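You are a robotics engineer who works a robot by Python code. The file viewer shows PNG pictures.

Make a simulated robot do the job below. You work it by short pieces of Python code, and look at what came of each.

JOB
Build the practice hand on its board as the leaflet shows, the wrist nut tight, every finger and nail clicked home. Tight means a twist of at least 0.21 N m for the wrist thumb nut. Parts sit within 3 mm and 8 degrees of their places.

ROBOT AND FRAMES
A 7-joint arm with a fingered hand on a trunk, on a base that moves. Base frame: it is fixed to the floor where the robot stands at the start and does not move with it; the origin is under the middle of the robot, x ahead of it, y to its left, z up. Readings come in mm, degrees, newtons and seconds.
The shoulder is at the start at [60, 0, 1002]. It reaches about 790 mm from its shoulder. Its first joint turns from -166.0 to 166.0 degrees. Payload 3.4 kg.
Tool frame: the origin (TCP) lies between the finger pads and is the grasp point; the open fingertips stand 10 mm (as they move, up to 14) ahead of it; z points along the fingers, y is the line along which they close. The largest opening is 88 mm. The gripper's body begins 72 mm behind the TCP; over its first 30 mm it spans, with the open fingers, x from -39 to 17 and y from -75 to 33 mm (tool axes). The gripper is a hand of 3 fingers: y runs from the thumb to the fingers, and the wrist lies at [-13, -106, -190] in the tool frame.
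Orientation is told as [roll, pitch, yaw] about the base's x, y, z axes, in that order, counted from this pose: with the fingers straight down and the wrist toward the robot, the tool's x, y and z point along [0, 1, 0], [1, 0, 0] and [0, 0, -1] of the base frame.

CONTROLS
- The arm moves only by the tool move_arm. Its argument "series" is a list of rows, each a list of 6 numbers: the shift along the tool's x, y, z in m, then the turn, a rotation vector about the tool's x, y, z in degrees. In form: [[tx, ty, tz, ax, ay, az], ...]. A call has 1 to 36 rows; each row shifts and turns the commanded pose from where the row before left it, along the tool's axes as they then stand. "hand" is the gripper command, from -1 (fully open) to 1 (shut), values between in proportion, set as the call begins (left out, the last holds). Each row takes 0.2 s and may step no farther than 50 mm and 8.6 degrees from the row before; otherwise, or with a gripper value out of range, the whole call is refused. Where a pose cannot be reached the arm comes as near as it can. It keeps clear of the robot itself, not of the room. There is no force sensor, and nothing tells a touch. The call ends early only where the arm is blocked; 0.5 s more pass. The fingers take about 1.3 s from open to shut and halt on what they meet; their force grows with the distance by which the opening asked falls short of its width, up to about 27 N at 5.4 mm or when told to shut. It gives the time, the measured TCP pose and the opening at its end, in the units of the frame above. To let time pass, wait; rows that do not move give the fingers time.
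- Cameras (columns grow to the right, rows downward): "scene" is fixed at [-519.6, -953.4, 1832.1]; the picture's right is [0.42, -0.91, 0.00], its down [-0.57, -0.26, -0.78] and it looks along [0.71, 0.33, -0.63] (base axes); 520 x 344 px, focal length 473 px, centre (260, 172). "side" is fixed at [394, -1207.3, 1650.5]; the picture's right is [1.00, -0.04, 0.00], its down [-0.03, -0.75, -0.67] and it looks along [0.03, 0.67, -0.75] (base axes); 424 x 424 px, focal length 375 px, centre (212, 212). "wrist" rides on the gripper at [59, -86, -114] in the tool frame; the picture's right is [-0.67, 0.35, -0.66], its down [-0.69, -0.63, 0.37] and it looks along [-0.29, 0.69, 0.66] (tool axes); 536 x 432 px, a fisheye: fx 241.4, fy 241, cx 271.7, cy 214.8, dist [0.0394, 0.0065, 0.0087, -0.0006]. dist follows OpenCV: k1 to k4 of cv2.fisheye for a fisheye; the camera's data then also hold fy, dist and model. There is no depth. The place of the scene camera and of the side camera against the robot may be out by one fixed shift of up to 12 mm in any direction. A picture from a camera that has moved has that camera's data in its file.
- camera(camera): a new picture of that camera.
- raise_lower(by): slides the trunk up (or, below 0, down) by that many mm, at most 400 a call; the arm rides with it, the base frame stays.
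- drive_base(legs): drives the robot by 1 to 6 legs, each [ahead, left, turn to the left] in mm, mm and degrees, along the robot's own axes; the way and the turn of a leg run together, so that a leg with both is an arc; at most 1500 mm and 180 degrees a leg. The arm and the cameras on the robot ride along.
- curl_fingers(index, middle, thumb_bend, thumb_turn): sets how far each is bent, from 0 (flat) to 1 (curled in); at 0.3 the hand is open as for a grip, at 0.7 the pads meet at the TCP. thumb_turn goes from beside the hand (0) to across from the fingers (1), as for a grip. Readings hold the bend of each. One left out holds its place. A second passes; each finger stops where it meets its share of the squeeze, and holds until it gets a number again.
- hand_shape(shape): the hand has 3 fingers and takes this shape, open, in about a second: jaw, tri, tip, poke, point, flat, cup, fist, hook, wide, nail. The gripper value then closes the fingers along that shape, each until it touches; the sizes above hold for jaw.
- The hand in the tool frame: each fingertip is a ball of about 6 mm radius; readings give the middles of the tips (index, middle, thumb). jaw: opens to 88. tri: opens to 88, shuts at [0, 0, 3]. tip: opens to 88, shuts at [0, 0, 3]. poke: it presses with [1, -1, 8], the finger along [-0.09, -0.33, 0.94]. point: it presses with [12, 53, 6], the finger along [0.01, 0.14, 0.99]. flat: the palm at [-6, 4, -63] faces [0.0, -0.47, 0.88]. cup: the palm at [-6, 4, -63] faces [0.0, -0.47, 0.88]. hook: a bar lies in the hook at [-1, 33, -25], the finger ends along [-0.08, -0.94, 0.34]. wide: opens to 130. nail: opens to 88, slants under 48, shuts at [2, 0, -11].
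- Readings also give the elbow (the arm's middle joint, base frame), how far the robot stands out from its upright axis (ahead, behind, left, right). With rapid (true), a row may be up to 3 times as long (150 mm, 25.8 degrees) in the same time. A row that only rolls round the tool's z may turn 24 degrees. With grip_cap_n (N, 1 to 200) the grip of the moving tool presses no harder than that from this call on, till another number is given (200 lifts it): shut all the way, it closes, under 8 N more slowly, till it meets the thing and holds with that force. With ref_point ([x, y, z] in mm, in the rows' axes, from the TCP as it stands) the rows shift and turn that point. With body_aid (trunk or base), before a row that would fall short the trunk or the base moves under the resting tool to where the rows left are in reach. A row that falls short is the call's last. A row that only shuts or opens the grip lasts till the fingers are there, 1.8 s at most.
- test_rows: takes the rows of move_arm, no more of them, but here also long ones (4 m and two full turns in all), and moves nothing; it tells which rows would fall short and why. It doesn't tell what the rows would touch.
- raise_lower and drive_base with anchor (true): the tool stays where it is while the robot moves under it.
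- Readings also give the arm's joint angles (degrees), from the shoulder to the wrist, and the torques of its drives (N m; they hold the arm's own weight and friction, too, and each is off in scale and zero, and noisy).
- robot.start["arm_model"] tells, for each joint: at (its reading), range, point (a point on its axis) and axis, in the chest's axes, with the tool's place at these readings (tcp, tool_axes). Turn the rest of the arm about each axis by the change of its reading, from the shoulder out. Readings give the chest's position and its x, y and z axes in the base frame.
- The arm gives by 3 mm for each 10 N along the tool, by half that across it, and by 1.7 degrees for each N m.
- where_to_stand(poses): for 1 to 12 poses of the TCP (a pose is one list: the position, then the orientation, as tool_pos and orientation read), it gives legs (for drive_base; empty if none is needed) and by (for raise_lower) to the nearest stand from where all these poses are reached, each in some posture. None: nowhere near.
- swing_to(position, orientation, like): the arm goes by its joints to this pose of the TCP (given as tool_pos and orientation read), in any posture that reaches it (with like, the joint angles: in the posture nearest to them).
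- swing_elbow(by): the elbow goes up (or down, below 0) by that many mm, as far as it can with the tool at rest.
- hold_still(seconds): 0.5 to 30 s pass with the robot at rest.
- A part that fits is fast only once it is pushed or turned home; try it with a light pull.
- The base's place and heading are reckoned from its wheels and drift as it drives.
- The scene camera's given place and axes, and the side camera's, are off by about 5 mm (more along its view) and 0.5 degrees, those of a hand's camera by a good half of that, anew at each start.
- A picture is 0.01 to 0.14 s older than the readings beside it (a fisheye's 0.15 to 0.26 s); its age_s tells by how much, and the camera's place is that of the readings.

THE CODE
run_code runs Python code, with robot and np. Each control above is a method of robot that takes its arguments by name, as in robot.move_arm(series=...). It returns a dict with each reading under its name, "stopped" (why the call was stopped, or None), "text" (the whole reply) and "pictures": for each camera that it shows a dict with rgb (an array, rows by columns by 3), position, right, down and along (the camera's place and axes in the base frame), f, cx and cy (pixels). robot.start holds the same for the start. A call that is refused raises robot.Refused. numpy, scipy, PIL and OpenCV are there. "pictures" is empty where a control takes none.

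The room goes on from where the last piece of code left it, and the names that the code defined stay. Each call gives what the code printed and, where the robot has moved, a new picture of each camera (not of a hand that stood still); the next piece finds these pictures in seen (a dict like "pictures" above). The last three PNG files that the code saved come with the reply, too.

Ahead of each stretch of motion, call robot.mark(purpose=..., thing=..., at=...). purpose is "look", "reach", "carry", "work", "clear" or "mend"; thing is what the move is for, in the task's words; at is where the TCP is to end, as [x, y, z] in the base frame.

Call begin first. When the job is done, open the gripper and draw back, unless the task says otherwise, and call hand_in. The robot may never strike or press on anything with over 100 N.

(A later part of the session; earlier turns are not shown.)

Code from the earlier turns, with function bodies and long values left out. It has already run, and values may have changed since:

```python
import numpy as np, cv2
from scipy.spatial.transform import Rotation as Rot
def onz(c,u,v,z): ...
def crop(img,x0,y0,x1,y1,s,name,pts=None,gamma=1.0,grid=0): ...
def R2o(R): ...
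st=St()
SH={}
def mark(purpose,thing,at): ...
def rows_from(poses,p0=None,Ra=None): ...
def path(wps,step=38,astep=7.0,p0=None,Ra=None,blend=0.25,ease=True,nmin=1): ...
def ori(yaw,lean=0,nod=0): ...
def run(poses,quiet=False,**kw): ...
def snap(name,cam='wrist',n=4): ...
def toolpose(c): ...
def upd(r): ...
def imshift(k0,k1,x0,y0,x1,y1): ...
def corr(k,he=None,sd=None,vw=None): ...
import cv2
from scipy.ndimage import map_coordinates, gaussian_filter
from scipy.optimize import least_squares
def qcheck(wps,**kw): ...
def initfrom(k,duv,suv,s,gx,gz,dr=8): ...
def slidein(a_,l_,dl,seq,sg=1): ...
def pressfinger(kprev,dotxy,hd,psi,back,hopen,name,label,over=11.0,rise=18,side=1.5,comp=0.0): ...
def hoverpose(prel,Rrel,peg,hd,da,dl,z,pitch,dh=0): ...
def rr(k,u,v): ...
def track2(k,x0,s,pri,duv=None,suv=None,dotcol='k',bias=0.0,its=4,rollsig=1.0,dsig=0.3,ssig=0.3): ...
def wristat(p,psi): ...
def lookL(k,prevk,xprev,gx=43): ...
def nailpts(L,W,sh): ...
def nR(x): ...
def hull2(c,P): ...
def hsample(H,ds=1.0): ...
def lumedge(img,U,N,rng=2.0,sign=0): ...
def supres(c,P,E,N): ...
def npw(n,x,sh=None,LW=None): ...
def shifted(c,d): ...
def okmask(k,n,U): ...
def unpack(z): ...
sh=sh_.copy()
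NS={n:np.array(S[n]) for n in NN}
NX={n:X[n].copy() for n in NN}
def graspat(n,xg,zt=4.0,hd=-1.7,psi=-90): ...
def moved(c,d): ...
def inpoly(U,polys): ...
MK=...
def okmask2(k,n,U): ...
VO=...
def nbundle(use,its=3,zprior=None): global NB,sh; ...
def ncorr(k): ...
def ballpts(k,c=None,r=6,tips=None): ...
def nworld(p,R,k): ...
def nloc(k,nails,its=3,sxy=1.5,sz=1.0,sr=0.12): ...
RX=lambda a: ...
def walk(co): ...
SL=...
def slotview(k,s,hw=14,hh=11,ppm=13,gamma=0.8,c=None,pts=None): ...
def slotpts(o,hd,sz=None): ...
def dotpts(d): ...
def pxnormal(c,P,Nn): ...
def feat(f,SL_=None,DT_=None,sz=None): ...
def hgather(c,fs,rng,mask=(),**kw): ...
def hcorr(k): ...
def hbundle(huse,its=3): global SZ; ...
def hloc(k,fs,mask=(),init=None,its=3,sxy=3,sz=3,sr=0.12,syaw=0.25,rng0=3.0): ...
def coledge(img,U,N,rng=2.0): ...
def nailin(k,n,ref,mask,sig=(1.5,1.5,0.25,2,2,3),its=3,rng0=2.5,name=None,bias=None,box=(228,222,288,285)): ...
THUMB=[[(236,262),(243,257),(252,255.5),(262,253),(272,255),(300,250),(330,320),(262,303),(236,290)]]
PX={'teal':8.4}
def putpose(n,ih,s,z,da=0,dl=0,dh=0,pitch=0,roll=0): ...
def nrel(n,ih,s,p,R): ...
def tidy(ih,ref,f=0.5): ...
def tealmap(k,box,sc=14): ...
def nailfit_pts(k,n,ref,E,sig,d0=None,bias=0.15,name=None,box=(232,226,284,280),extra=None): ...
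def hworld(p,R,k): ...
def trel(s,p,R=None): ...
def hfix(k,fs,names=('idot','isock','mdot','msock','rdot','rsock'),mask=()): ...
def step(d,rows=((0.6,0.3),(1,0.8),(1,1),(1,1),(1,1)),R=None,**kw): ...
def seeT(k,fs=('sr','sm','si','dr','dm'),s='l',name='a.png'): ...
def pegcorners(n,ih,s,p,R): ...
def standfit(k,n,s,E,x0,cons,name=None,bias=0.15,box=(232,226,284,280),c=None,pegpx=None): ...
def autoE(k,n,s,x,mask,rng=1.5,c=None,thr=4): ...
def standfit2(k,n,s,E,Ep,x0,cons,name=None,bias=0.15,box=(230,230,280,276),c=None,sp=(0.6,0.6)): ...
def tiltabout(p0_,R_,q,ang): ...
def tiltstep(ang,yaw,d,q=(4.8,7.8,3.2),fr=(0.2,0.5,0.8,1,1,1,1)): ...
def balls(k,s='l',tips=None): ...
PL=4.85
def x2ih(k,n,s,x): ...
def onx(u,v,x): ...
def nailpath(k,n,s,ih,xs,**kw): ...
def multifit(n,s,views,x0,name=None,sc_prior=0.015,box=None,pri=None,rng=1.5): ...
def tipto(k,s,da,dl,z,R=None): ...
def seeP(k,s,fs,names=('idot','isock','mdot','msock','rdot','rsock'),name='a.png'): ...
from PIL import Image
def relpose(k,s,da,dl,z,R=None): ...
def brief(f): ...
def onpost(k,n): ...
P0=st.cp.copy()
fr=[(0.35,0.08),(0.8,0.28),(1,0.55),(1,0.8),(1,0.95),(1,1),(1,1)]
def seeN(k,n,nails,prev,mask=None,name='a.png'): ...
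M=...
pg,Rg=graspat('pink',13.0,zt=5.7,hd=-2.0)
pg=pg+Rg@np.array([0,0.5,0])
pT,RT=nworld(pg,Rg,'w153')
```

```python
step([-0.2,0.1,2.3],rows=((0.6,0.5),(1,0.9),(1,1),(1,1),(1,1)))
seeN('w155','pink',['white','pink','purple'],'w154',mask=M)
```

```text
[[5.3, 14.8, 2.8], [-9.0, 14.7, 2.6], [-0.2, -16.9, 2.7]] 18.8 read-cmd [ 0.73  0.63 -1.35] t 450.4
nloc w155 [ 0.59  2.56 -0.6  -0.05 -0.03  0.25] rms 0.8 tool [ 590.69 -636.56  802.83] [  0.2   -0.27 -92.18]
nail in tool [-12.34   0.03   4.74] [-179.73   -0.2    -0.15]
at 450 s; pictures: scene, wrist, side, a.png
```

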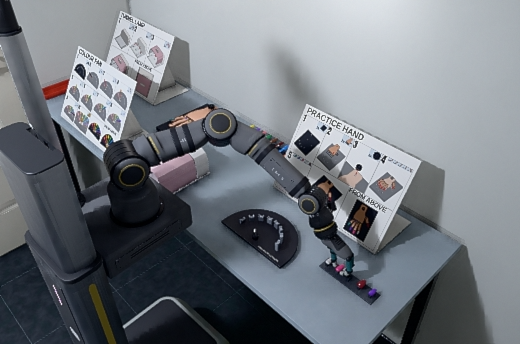

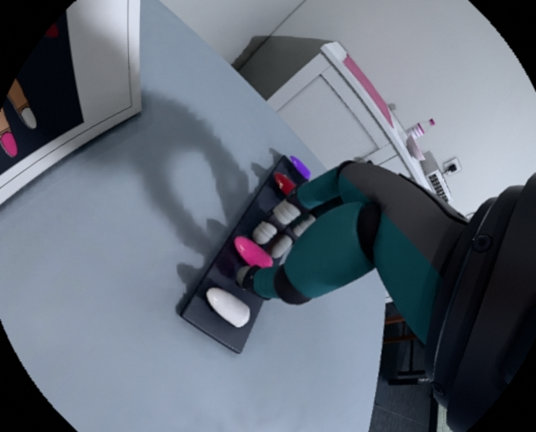

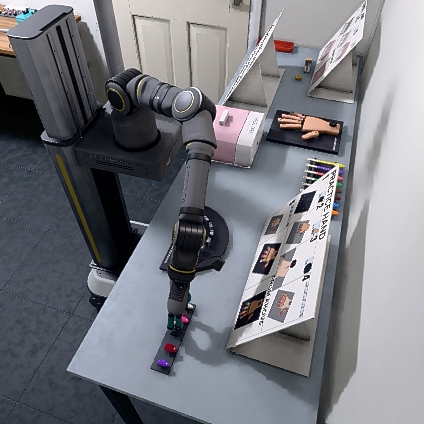

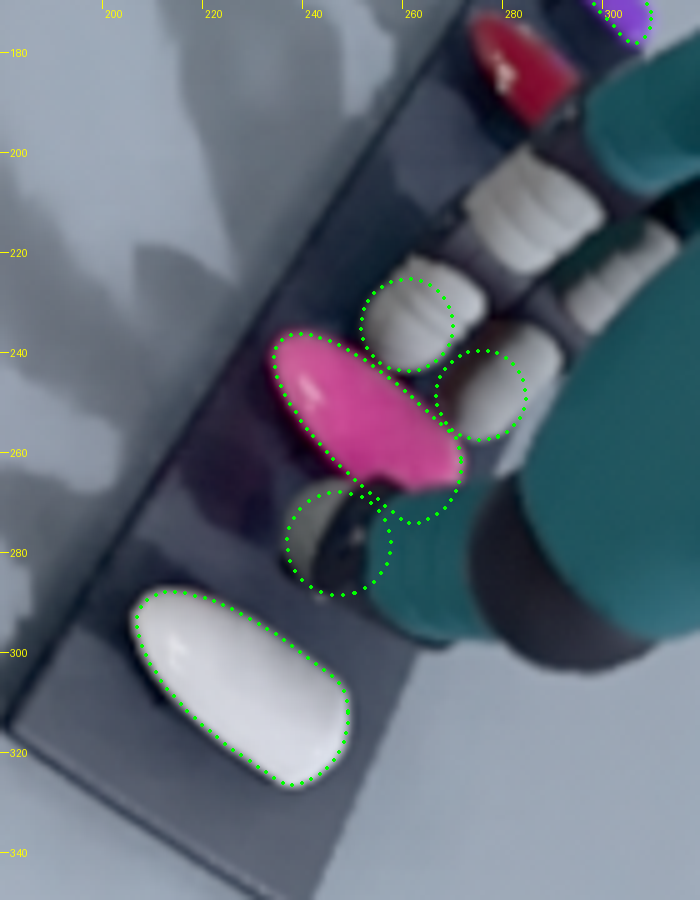

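```python
step([0.2,-0.4,0.9],rows=((1,1),(1,1),(1,1),(1,1)))
seeN('w156','pink',['white','pink','purple'],'w155',mask=M)
```

```text
[[5.3, 14.8, 2.8], [-9.0, 14.7, 2.6], [-0.2, -16.9, 2.7]] 18.8 read-cmd [-0.13 -0.38 -1.85] t 451.3
nloc w156 [ 0.17  2.28 -0.59 -0.06  0.05  0.12] rms 0.77 tool [ 591.19 -637.42  803.47] [  0.08  -0.23 -92.23]
nail in tool [-12.87  -0.81   5.4 ] [-179.77   -0.08   -0.21]
at 451 s; pictures: scene, wrist, side, a.png
```

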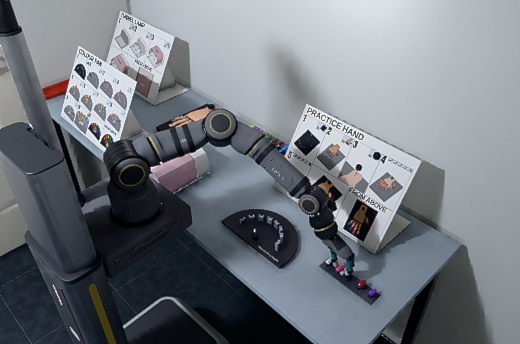

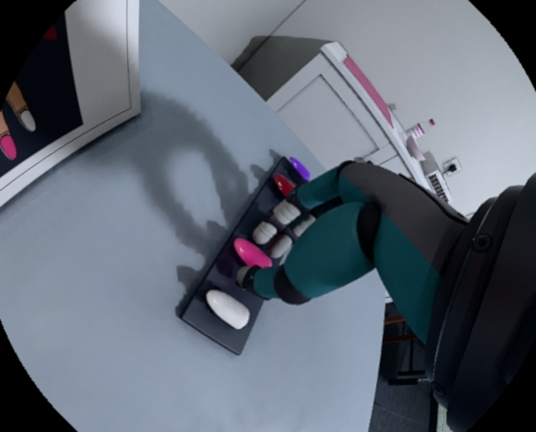

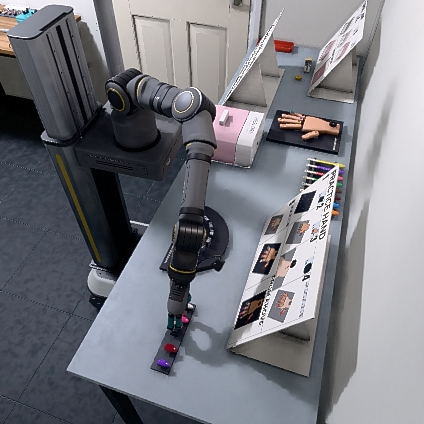

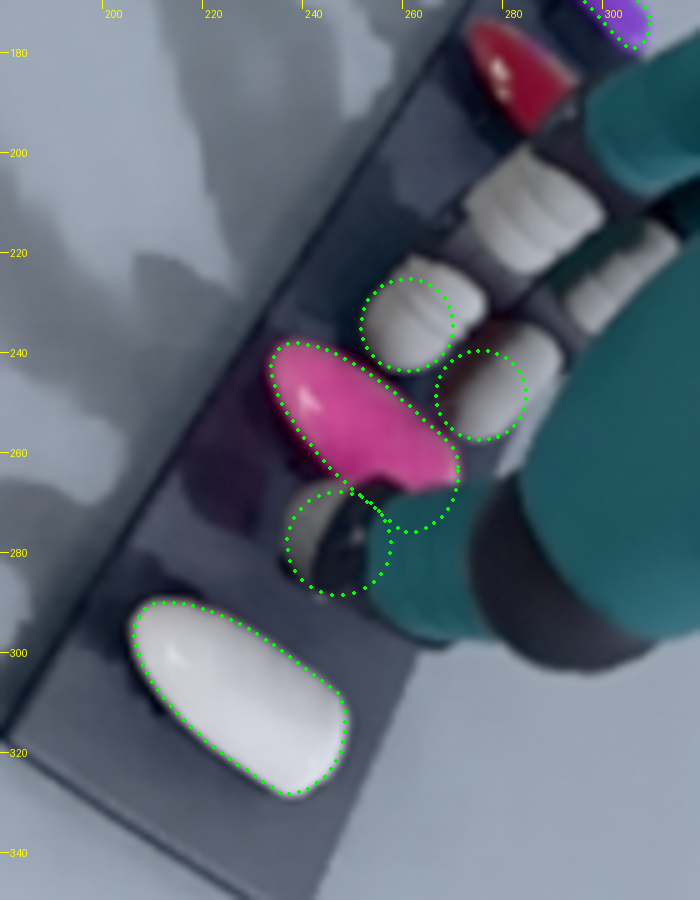

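```python
upd(robot.move_arm(series=[[0]*6],hand=1,grip_cap_n=1.2))
seeN('w157','pink',['white','purple'],'w156',mask=M,name='b.png')
def pair(ks,box=(226,222,290,286),sc=8,name='a.png',gamma=0.6,ncol=None):
    ims=[]
    for k in ks:
        im=cv2.resize((255*(SH[k]['rgb'][box[1]:box[3],box[0]:box[2]]/255.)**gamma).astype(np.uint8),None,fx=sc,fy=sc,interpolation=cv2.INTER_CUBIC); cv2.putText(im,k,(5,20),0,0.6,(255,255,0),2); ims.append(im)
    ncol=ncol or len(ims)
    while len(ims)%ncol: ims.append(ims[0]*0)
    Image.fromarray(np.vstack([np.hstack(ims[i:i+ncol]) for i in range(0,len(ims),ncol)])).save(name)
pair(['w156','w157'],sc=10)
```

```text
[[4.7, 12.4, 3.2], [-9.4, 11.1, 2.7], [-0.6, -13.5, 3.3]] 11.7 read-cmd [-0.07 -0.25 -1.75] t 452.3
nloc w157 [ 0.07  2.38 -0.14 -0.12 -0.04 -0.07] rms 0.86 tool [ 591.1  -637.33  803.97] [  0.17  -0.3  -92.42]
nail in tool [-12.78  -0.68   5.88] [-179.7    -0.17   -0.39]
at 452 s; pictures: scene, wrist, side, b.png, a.png
```

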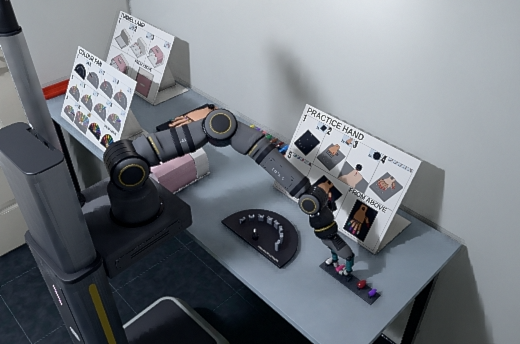

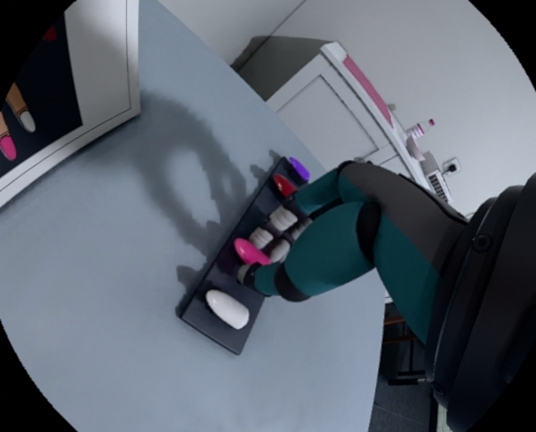

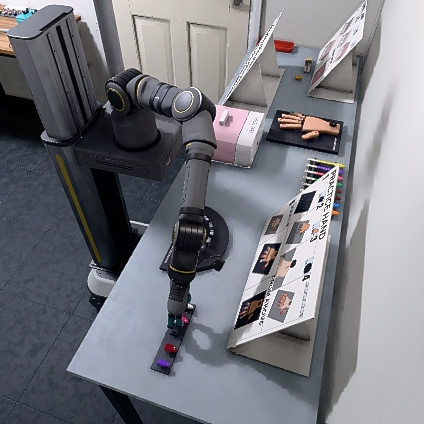

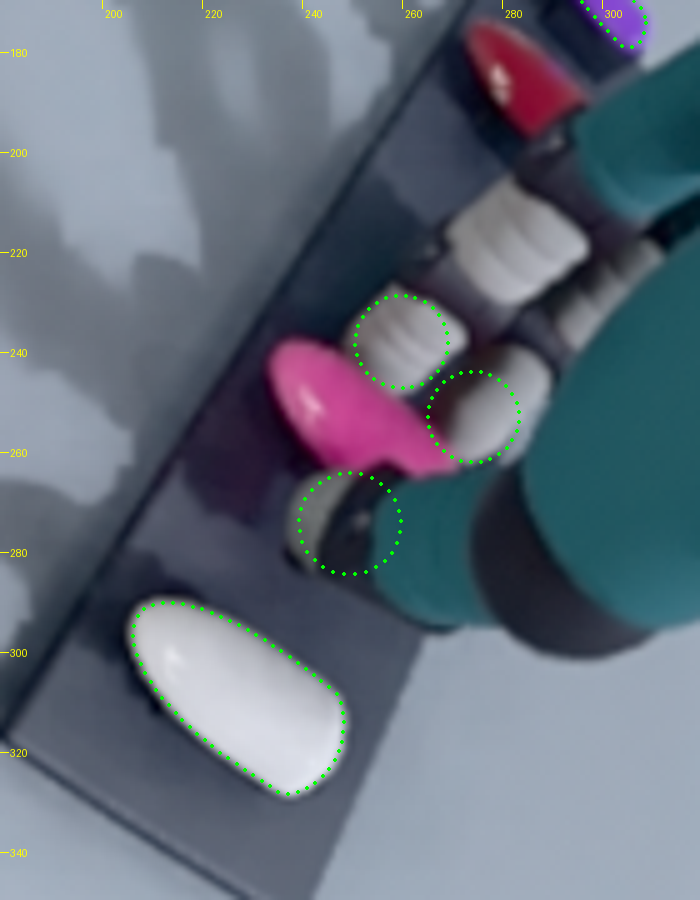

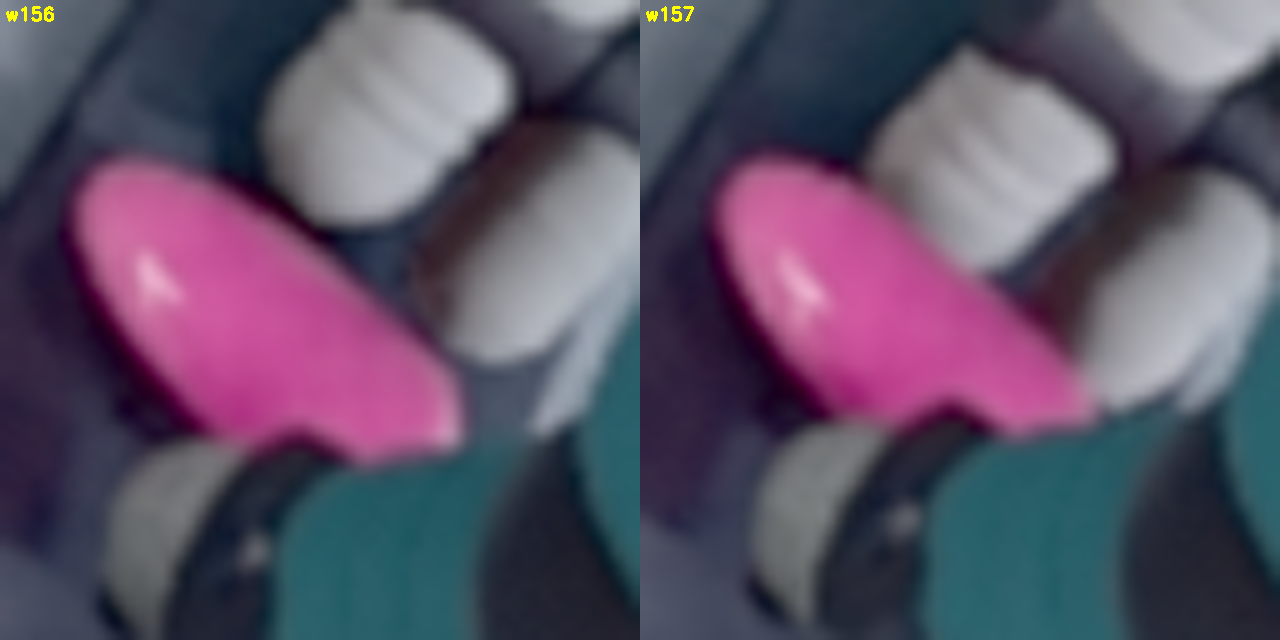

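```python
mark('carry','pink nail',SL['m'][0]+[-5,0,8])
P0=st.cp.copy()
run([(P0+[0,0,z],st.cR) for z in (1.5,5,11,19,26)],quiet=True)
snap('w158'); print(st.r['fingertips'],st.r['width'],st.r['time_s'])
pair(['w157','w158'],box=(210,215,290,295),sc=8)
def tmask(k,ref='w119'):
    d=imshift(ref,k,252,258,290,292)[0]; return [[(x+d[0],y+d[1]) for x,y in THUMB[0]]]
TM=[[(236,268),(241,262.5),(249,262.5),(256,260),(262,262),(274,261),(300,250),(330,320),(262,303),(236,290)]]
ref=onpost('w156','pink')
for k in ('w156','w157','w158'):
    ih=nailin(k,'pink',ref,TM if k!='w156' else M[:1],sig=(1.5,1.5,0.05,30,2,4),its=5,name='b.png',box=(226,226,282,278)); print(np.round(ih[0],2),np.round(Rot.from_matrix(ih[1]).as_euler('xyz',degrees=True),1))
```

```text
[[4.7, 12.4, 3.2], [-9.1, 11.4, 3.4], [-0.3, -13.1, 2.1]] 11.5 453.8
nailin w156 [-0.06  0.04 -0.    1.    0.26 -0.34] n 75 rms 0.27
[-12.93  -0.86   5.34] [-178.8   -0.3    0.1]
nailin w157 [-0.15 -0.27 -0.    3.21 -0.17 -1.92] n 71 rms 0.53
[-13.    -1.56   5.42] [-176.6    0.     1.7]
nailin w158 [ 0.23  1.26  0.    9.62 -3.53 -3.25] n 74 rms 0.93
[-12.53  -0.5    6.1 ] [-170.     3.1    3.3]
at 454 s; pictures: scene, wrist, side, a.png, b.png
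```

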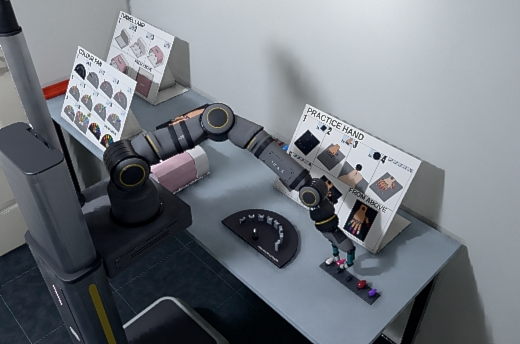

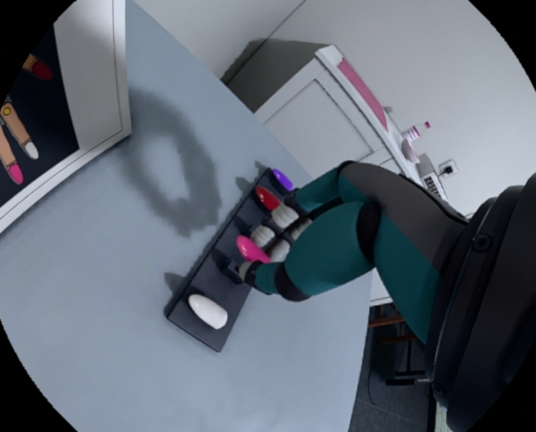

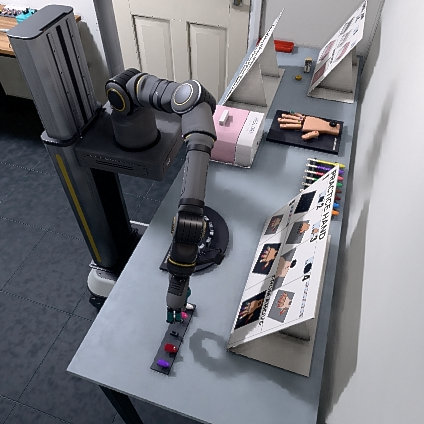

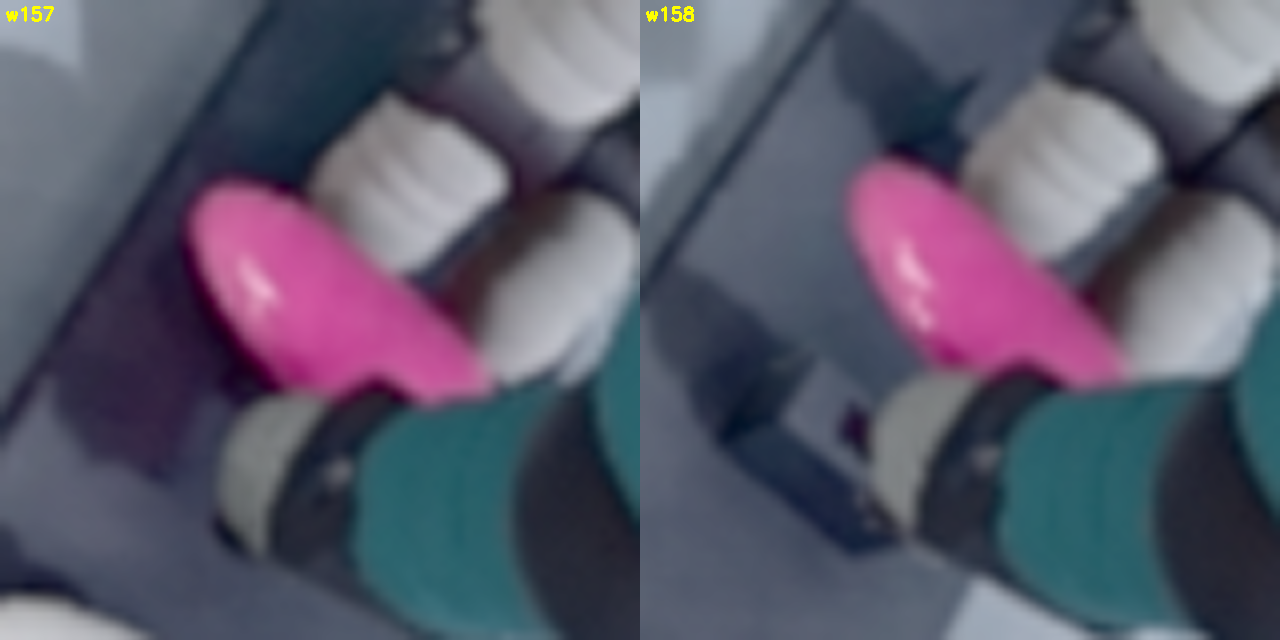

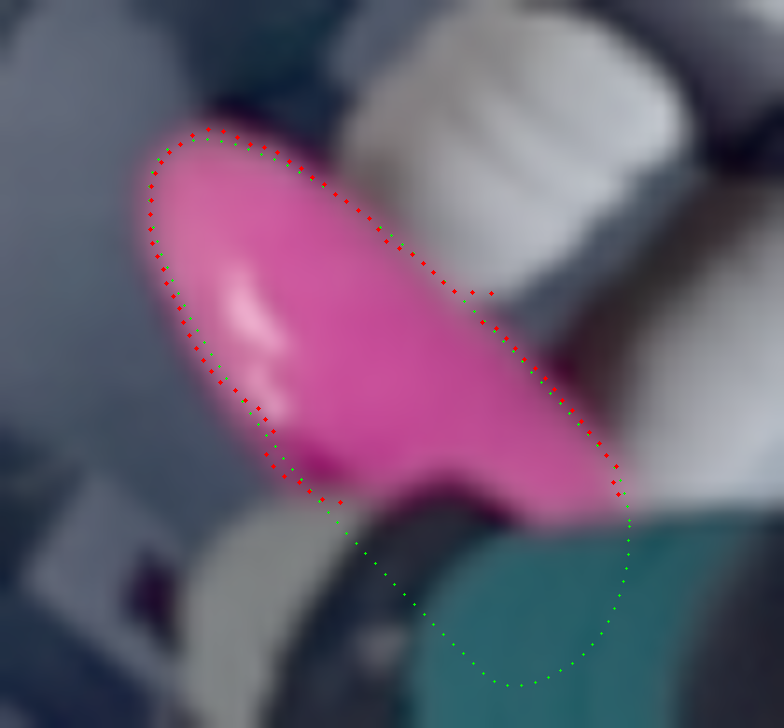

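```python
CH={'pink':lambda im: im[...,0]-im[...,1],'teal':lambda im: im[...,1]-im[...,0],'purple':lambda im: 0.6*im[...,2]+0.4*im[...,0]-im[...,1],'red':lambda im: im[...,0]-im[...,1],'white':lambda im: im@[0.299,0.587,0.114]}
def halfedge(A,U,N,rng=2.5,inn=2.8,out=2.8):
    t=np.arange(-7,7.01,0.2); Q=U[:,None,:]+t[None,:,None]*N[:,None,:]; pr=map_coordinates(A,[Q[...,1],Q[...,0]],order=3,mode='nearest'); E=[];G=[]
    for a,u,n_ in zip(pr,U,N):
        g=a[:-10]-a[10:]; tg=t[5:-5]; g=np.where(np.abs(tg)<=rng,g,-1e9); t0=tg[g.argmax()]
        for it in range(3):
            hi=np.interp(t0-inn,t,a); lo=np.interp(t0+out,t,a); m=(np.abs(t-t0)<=2.0); aa=a[m]; tt=t[m]; f=np.clip((aa-lo)/max(hi-lo,1e-6),0,1); t0=tt[0]-0.1+0.2*f.sum()
        E.append(u+t0*n_); G.append(hi-lo)
    return np.array(E),np.array(G)
def nailin2(k,n,ref,mask,sig=(1.5,1.5,0.05,30,2,4),its=4,d0=None,bias=0.0,name=None,box=(226,226,282,278),extra=None,sc=12,quiet=False):
    c=corr(k); pt,Rt=toolpose(c); B=nailpts(*NS[n],sh); g0=np.array([-ref[0][0],0,0.5]); d=np.zeros(6) if d0 is None else np.array(d0,float); A=CH[n](c['rgb'].astype(float))
    def pose(d):
        Rn=ref[1]@Rot.from_rotvec(np.radians(d[3:])).as_matrix(); return ref[0]+ref[1]@g0+d[:3]-Rn@g0,Rn
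    def W(d):
        p,R=pose(d); return (B@R.T+p)@Rt.T+pt
    for it in range(its):
        U,N=hsample(hull2(c,W(d)),1.0); m=~inpoly(U,mask); U,N=U[m],N[m]; E,g=halfedge(A,U,N,3 if it==0 else 1.5); m=(g>0.45*np.median(g))&~inpoly(E,mask); E,N=E[m],N[m]
        sol=least_squares(lambda d: np.r_[(supres(c,W(d),E,N)-bias)/0.35,d/np.array(sig),extra(pose(d)) if extra else []],d,loss='soft_l1',f_scale=1.5); d=sol.x
    p,R=pose(d); e=Rot.from_matrix(RX(180)@R).as_euler('ZYX',degrees=True)
    if not quiet: print(k,'mid',np.round(p+R@g0,2),'peg end',np.round(p+R@[PX[n],0,-PL],2),'yaw,pitch,roll',np.round(e*[1,-1,1],1),'n',len(E),'rms',round(np.sqrt(np.mean(sol.fun**2)),2),'sd',np.round(np.sqrt(np.diag(np.linalg.inv(sol.jac.T@sol.jac))),2))
    x0,y0,x1,y1=box; im=cv2.resize((255*(c['rgb'][y0:y1,x0:x1]/255.)**0.6).astype(np.uint8),None,fx=sc,fy=sc,interpolation=cv2.INTER_CUBIC)
    t=lambda p:(int(round((p[0]-x0+0.5)*sc)),int(round((p[1]-y0+0.5)*sc)))
    for q in hsample(hull2(c,W(d)),1.0)[0]: cv2.circle(im,t(q),1,(0,255,0),-1)
    for q in E: cv2.circle(im,t(q),2,(255,255,0),-1)
    if name: Image.fromarray(im).save(name)
    nailin2.im=im; nailin2.E=E
    return p,R
ims=[]
for k,m in (('w156',M[:1]),('w157',TM),('w158',[[(236,266),(241,260),(249,260),(256,257.5),(262,260),(274,259),(300,250),(330,320),(262,303),(236,290)]])):
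    ih=nailin2(k,'pink',ref,m,sig=(1.5,1.5,0.05,30,4,6),sc=8); ims.append(nailin2.im)
Image.fromarray(np.hstack(ims)).save('a.png')
for b in ((252,262,285,292),(250,222,270,243),(268,243,284,258)): print(imshift('w157','w158',*b))
```

```text
w156 mid [ 0.07 -1.04  4.92] peg end [-5.07 -1.08 10.25] yaw,pitch,roll [ 0.3 -0.2  0.6] n 74 rms 0.32 sd [0.1  0.07 0.05 0.75 0.99 0.98]
w157 mid [ 0.18 -1.25  4.92] peg end [-4.82 -1.55 10.36] yaw,pitch,roll [-0.2  1.2  3.1] n 71 rms 0.46 sd [0.15 0.06 0.05 0.77 1.46 1.44]
w158 mid [0.07 0.02 4.91] peg end [-4.81 -0.98 10.4 ] yaw,pitch,roll [-5.   1.8  6.2] n 69 rms 0.55 sd [0.25 0.09 0.05 0.81 2.98 3.26]
(array([ 0.6 , -1.71]), 0.915)
(array([ 1.95, -2.66]), 0.924)
(array([ 0.58, -0.77]), 0.992)
at 454 s; pictures: a.png
```

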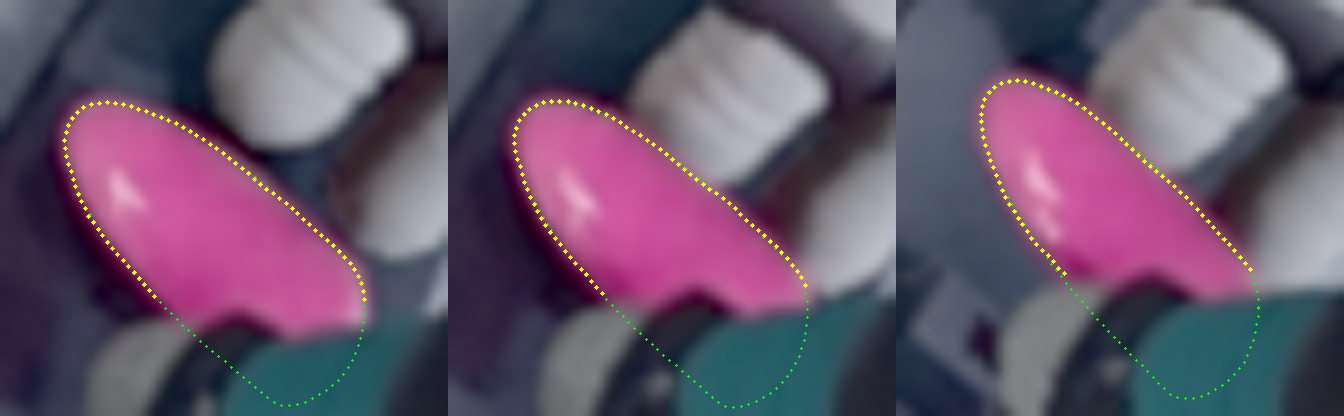

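```python
upd(robot.hold_still(seconds=0.8)); snap('w159'); print(st.r['fingertips'],st.r['width'],st.r['bend'],st.r['time_s'])
TM2=[[(236,266),(241,260),(249,260),(256,257.5),(262,260),(274,259),(300,250),(330,320),(262,303),(236,290)]]
ih=nailin2('w159','pink',ref,TM2,sig=(1.5,1.5,0.05,30,4,6),sc=8)
for b in ((252,260,285,292),(252,220,272,241),(268,243,284,258),(232,230,252,256)): print(imshift('w158','w159',*b))
pair(['w158','w159'],box=(210,215,290,295),sc=8)
```

```text
[[4.7, 12.4, 3.2], [-9.1, 11.4, 3.4], [-0.3, -13.1, 2.1]] 11.5 [0.64, 0.65, 0.64, 1.0] 454.6
w159 mid [0.1  0.02 4.91] peg end [-4.75 -0.98 10.41] yaw,pitch,roll [-4.7  2.   6.4] n 69 rms 0.53 sd [0.27 0.09 0.05 0.82 3.09 3.39]
(array([0.05, 0.01]), 0.999)
(array([-0.03,  0.01]), 0.998)
(array([0.03, 0.19]), 0.999)
(array([-0.44,  0.11]), 0.972)
at 455 s; pictures: scene, wrist, side, a.png
```

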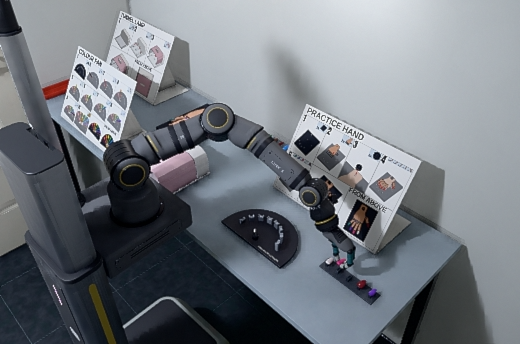

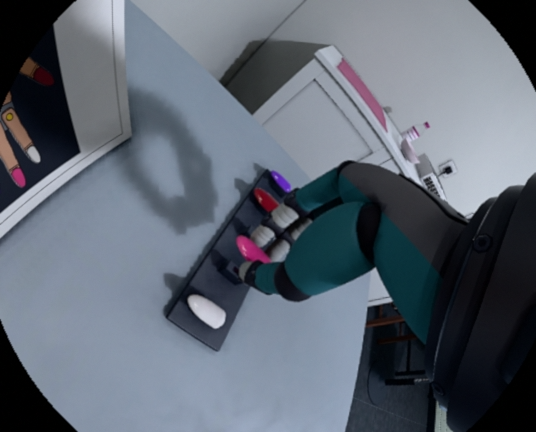

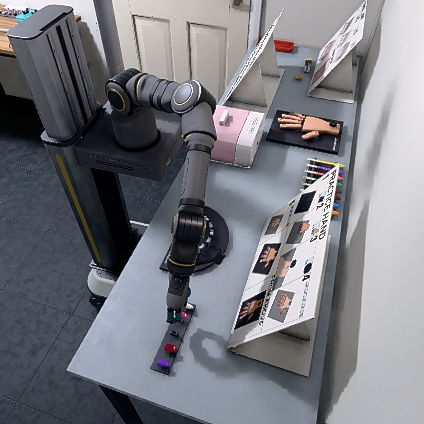

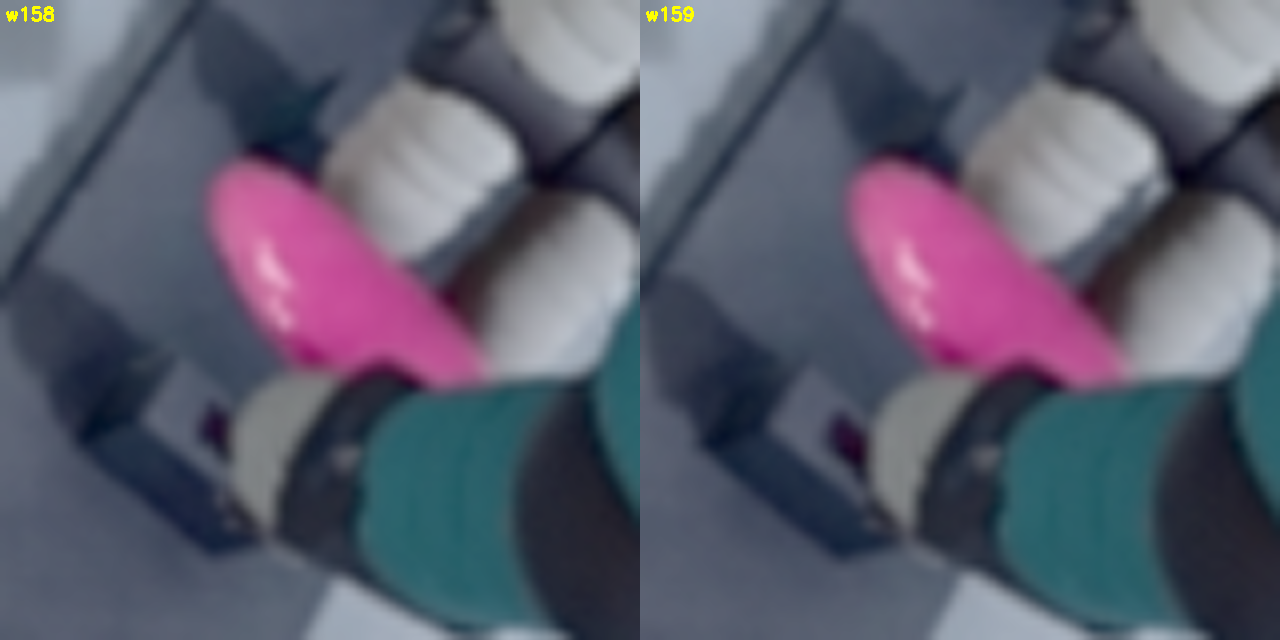

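```python
def mkih(mid,yaw,pitch,roll,xg):
    R=RX(180)@Rot.from_euler('ZYX',[yaw,-pitch,roll],degrees=True).as_matrix(); return np.array(mid,float)-R@np.array([xg,0,0.5]),R
ihp=mkih([0.1,0.0,4.9],-5,0,0,12.87)
pT,RT=putpose('pink',ihp,'m',14.0); print(pT,R2o(RT)); pT=pT-[1.2,2.0,0]
yT=R2o(RT)[2]
wp=[(st.cp+[2,12,18],ori(-88)),(np.array([612,-545,868.]),ori(-72)),(np.array([660,-250,888.]),ori(-20)),(np.array([703,60,884.]),ori(45)),(pT+[8,-35,24],ori(yT-9)),(pT+[0,0,8],RT),(pT,RT)]
print(qcheck(wp,step=46,astep=8.2)[0]); print(len(path(wp,p0=st.cp,Ra=st.cR,step=46,astep=8.2)))
ps=path(wp,p0=st.cp,Ra=st.cR,step=46,astep=8.2); rows=np.array(rows_from(ps,st.cp,st.cR)); print(np.round(np.linalg.norm(rows[:,:3],axis=1)*1000),np.round(np.linalg.norm(rows[:,3:],axis=1),1))
print(robot.test_rows(series=rows.tolist()[:36])['text'][:200])
```

```text
[674.77 224.94 837.46] [ 0.    0.   93.44]
min clearance 42 ('cam', 'lamp') at [674.0, 223.0, 837.0] | end 42 ('cam', 'lamp') ik err 0.0 q [ -3.  68.  49.  72. -17.  36. -60.] elbow [ 522. -110. 1155.]
25
[16. 32. 43. 45. 45. 45. 45. 45. 45. 44. 40. 39. 38. 38. 38. 38. 38. 36. 30. 27. 27. 27. 29. 27. 15.] [3.2 6.4 8.  8.  7.8 7.8 7.8 7.8 7.8 8.  8.  8.  8.  8.  8.  8.  8.  8.  8.  8.  8.  8.  8.  6.4 3.2]
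every row is in reach
fingertips at the last pose, as now bent (base frame): [[711.0, 0.0, 834.0], [724.0, -5.0, 833.0], [708.0, -25.0, 835.0]]
at 455 s; pictures: scene, wrist, side
```

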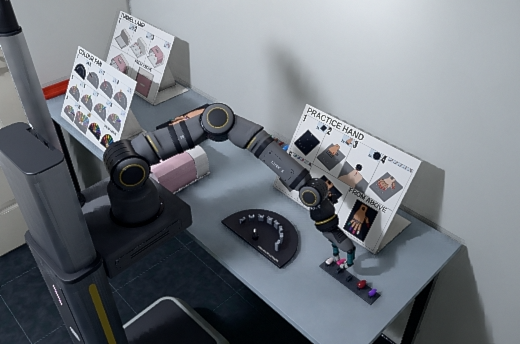

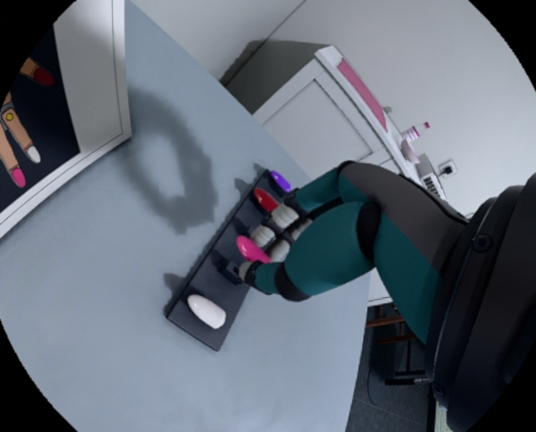

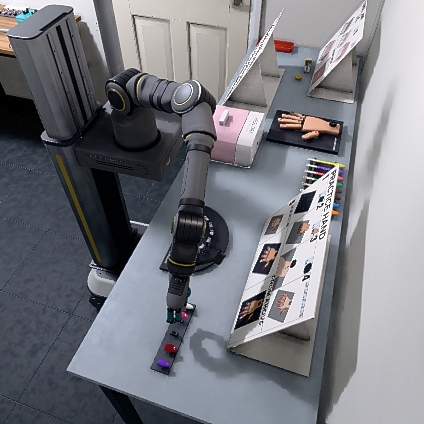

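```python
wp[-2]=(pT+[1,-5,13],RT); wp[-1]=(pT+[0,0,5],RT)
ps=path(wp,p0=st.cp,Ra=st.cR,step=46,astep=8.2)+[(pT+[0,0,1.2],RT),(pT,RT)]
run(ps,quiet=True)
snap('w160'); print(st.r['fingertips'],st.r['width'],st.r['time_s'],st.p-st.cp)
for b in ((252,260,285,292),(252,220,272,241),(268,243,284,258)):
    try: print(imshift('w159','w160',*b))
    except Exception as e: print('x')
ih=nailin2('w160','pink',ref,TM2,sig=(1.5,1.5,0.05,30,4,6),d0=[0,0.8,0,6,-2,-5],name='b.png')
pair(['w159','w160'],box=(210,215,290,295),sc=8)
Image.fromarray(SH['w160']['rgb'].astype(np.uint8)).resize((1072,864),Image.LANCZOS).save('c.png')
```

```text
[[5.9, 4.1, 2.7], [-8.9, 2.0, 3.0], [0.2, -4.4, 3.4]] 0.0 460.9 [ 1.25 -0.89  2.39]
(array([ 2.6 , -7.14]), 0.637)
x
(array([15.6, -8. ]), 0.937)
w160 mid [ 4.49 -5.99  4.91] peg end [ 0.18 -6.65 10.89] yaw,pitch,roll [-55.1  23.1 -36. ] n 39 rms 6.9 sd [ 0.35  0.66  0.05 33.52  5.    3.11]
at 461 s; pictures: scene, wrist, side, b.png, a.png, c.png
```

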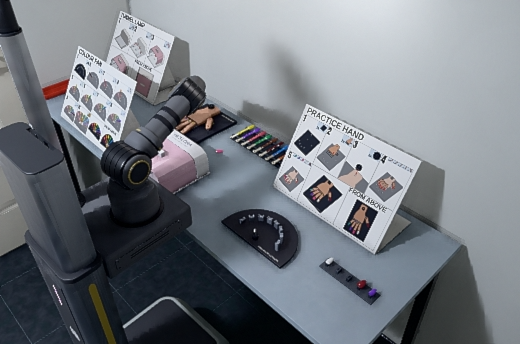

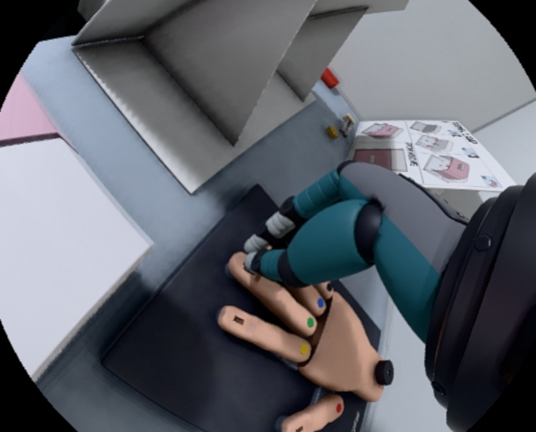

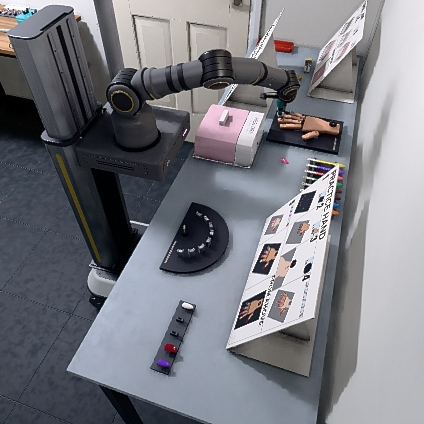

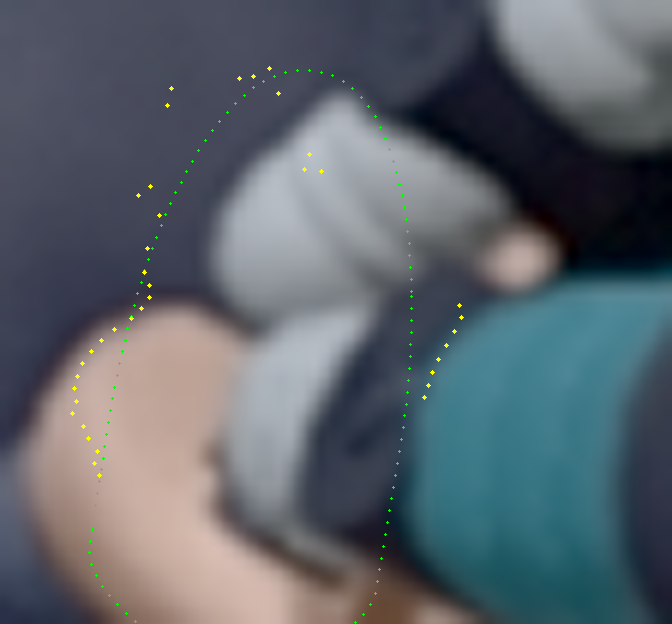

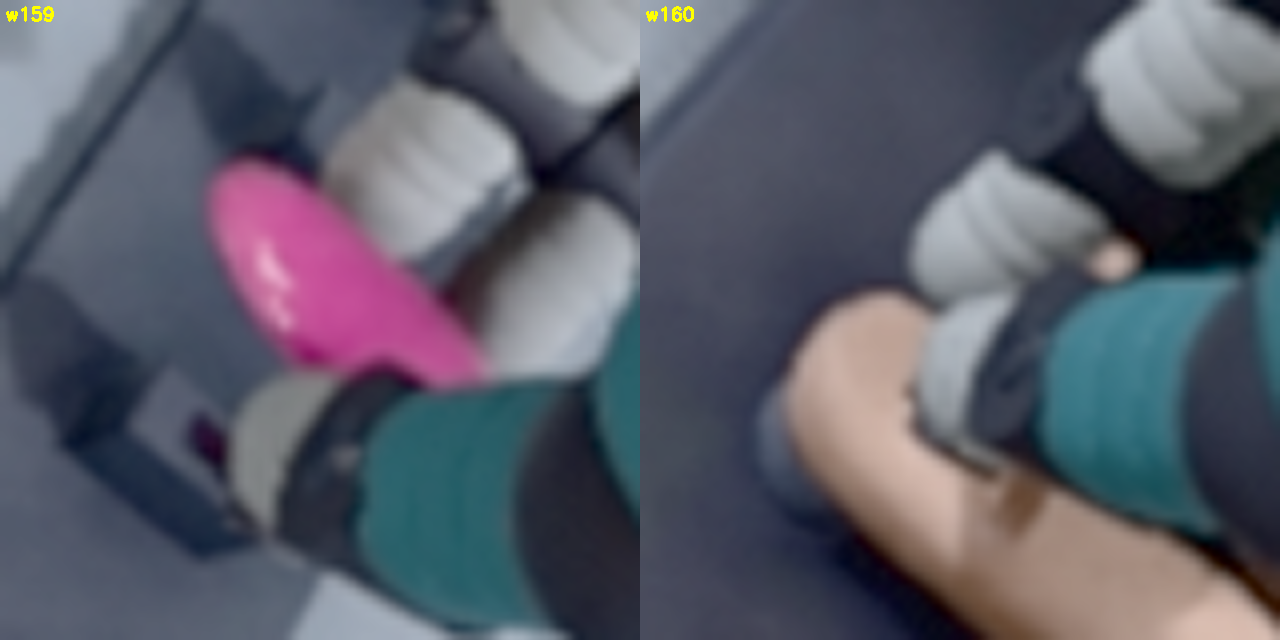

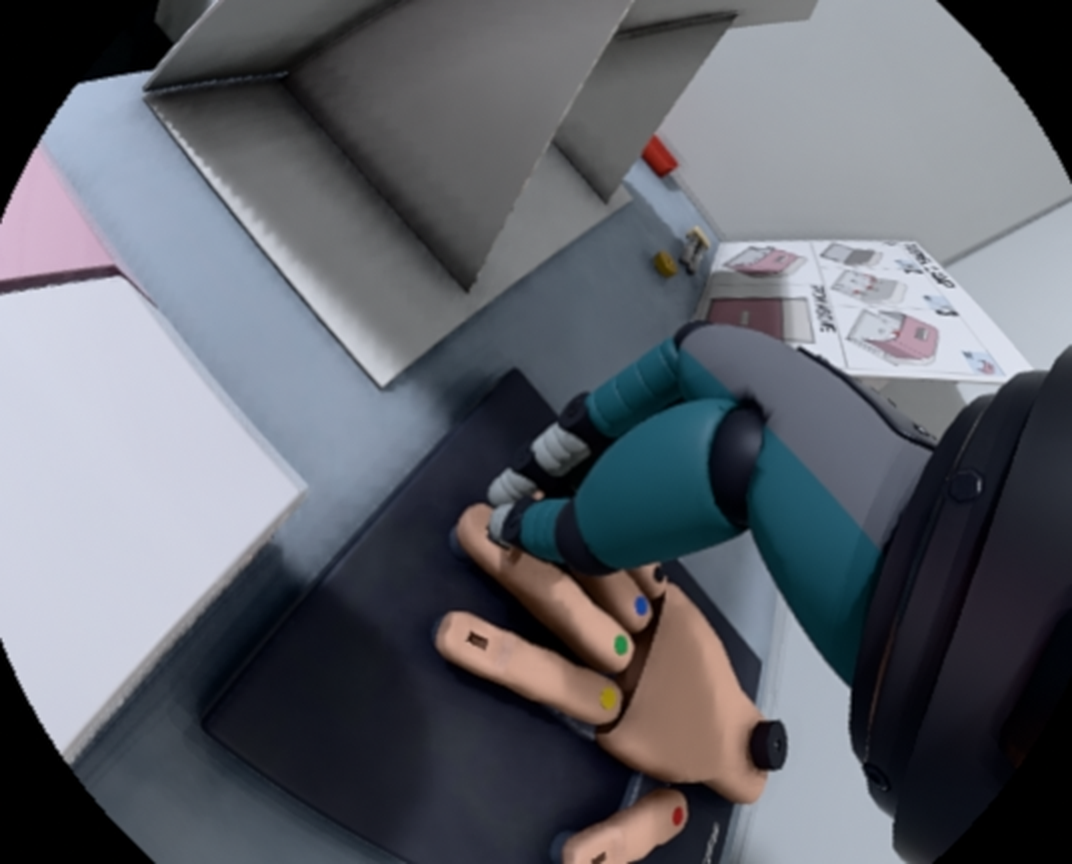

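```python
snap('d13','side',8); snap('s6','scene',8)
crop(SH['d13']['rgb']*1.0,265,140,305,180,20,'a.png',grid=5)
crop(SH['s6']['rgb']*1.0,199,131,239,171,20,'b.png',grid=5)
print(onz(corr('d13'),285,160,790),onz(corr('s6'),219,151,790))
```

```text
[721.8   35.23 790.  ] [738.51  33.17 790.  ]
at 461 s; pictures: a.png, b.png
```

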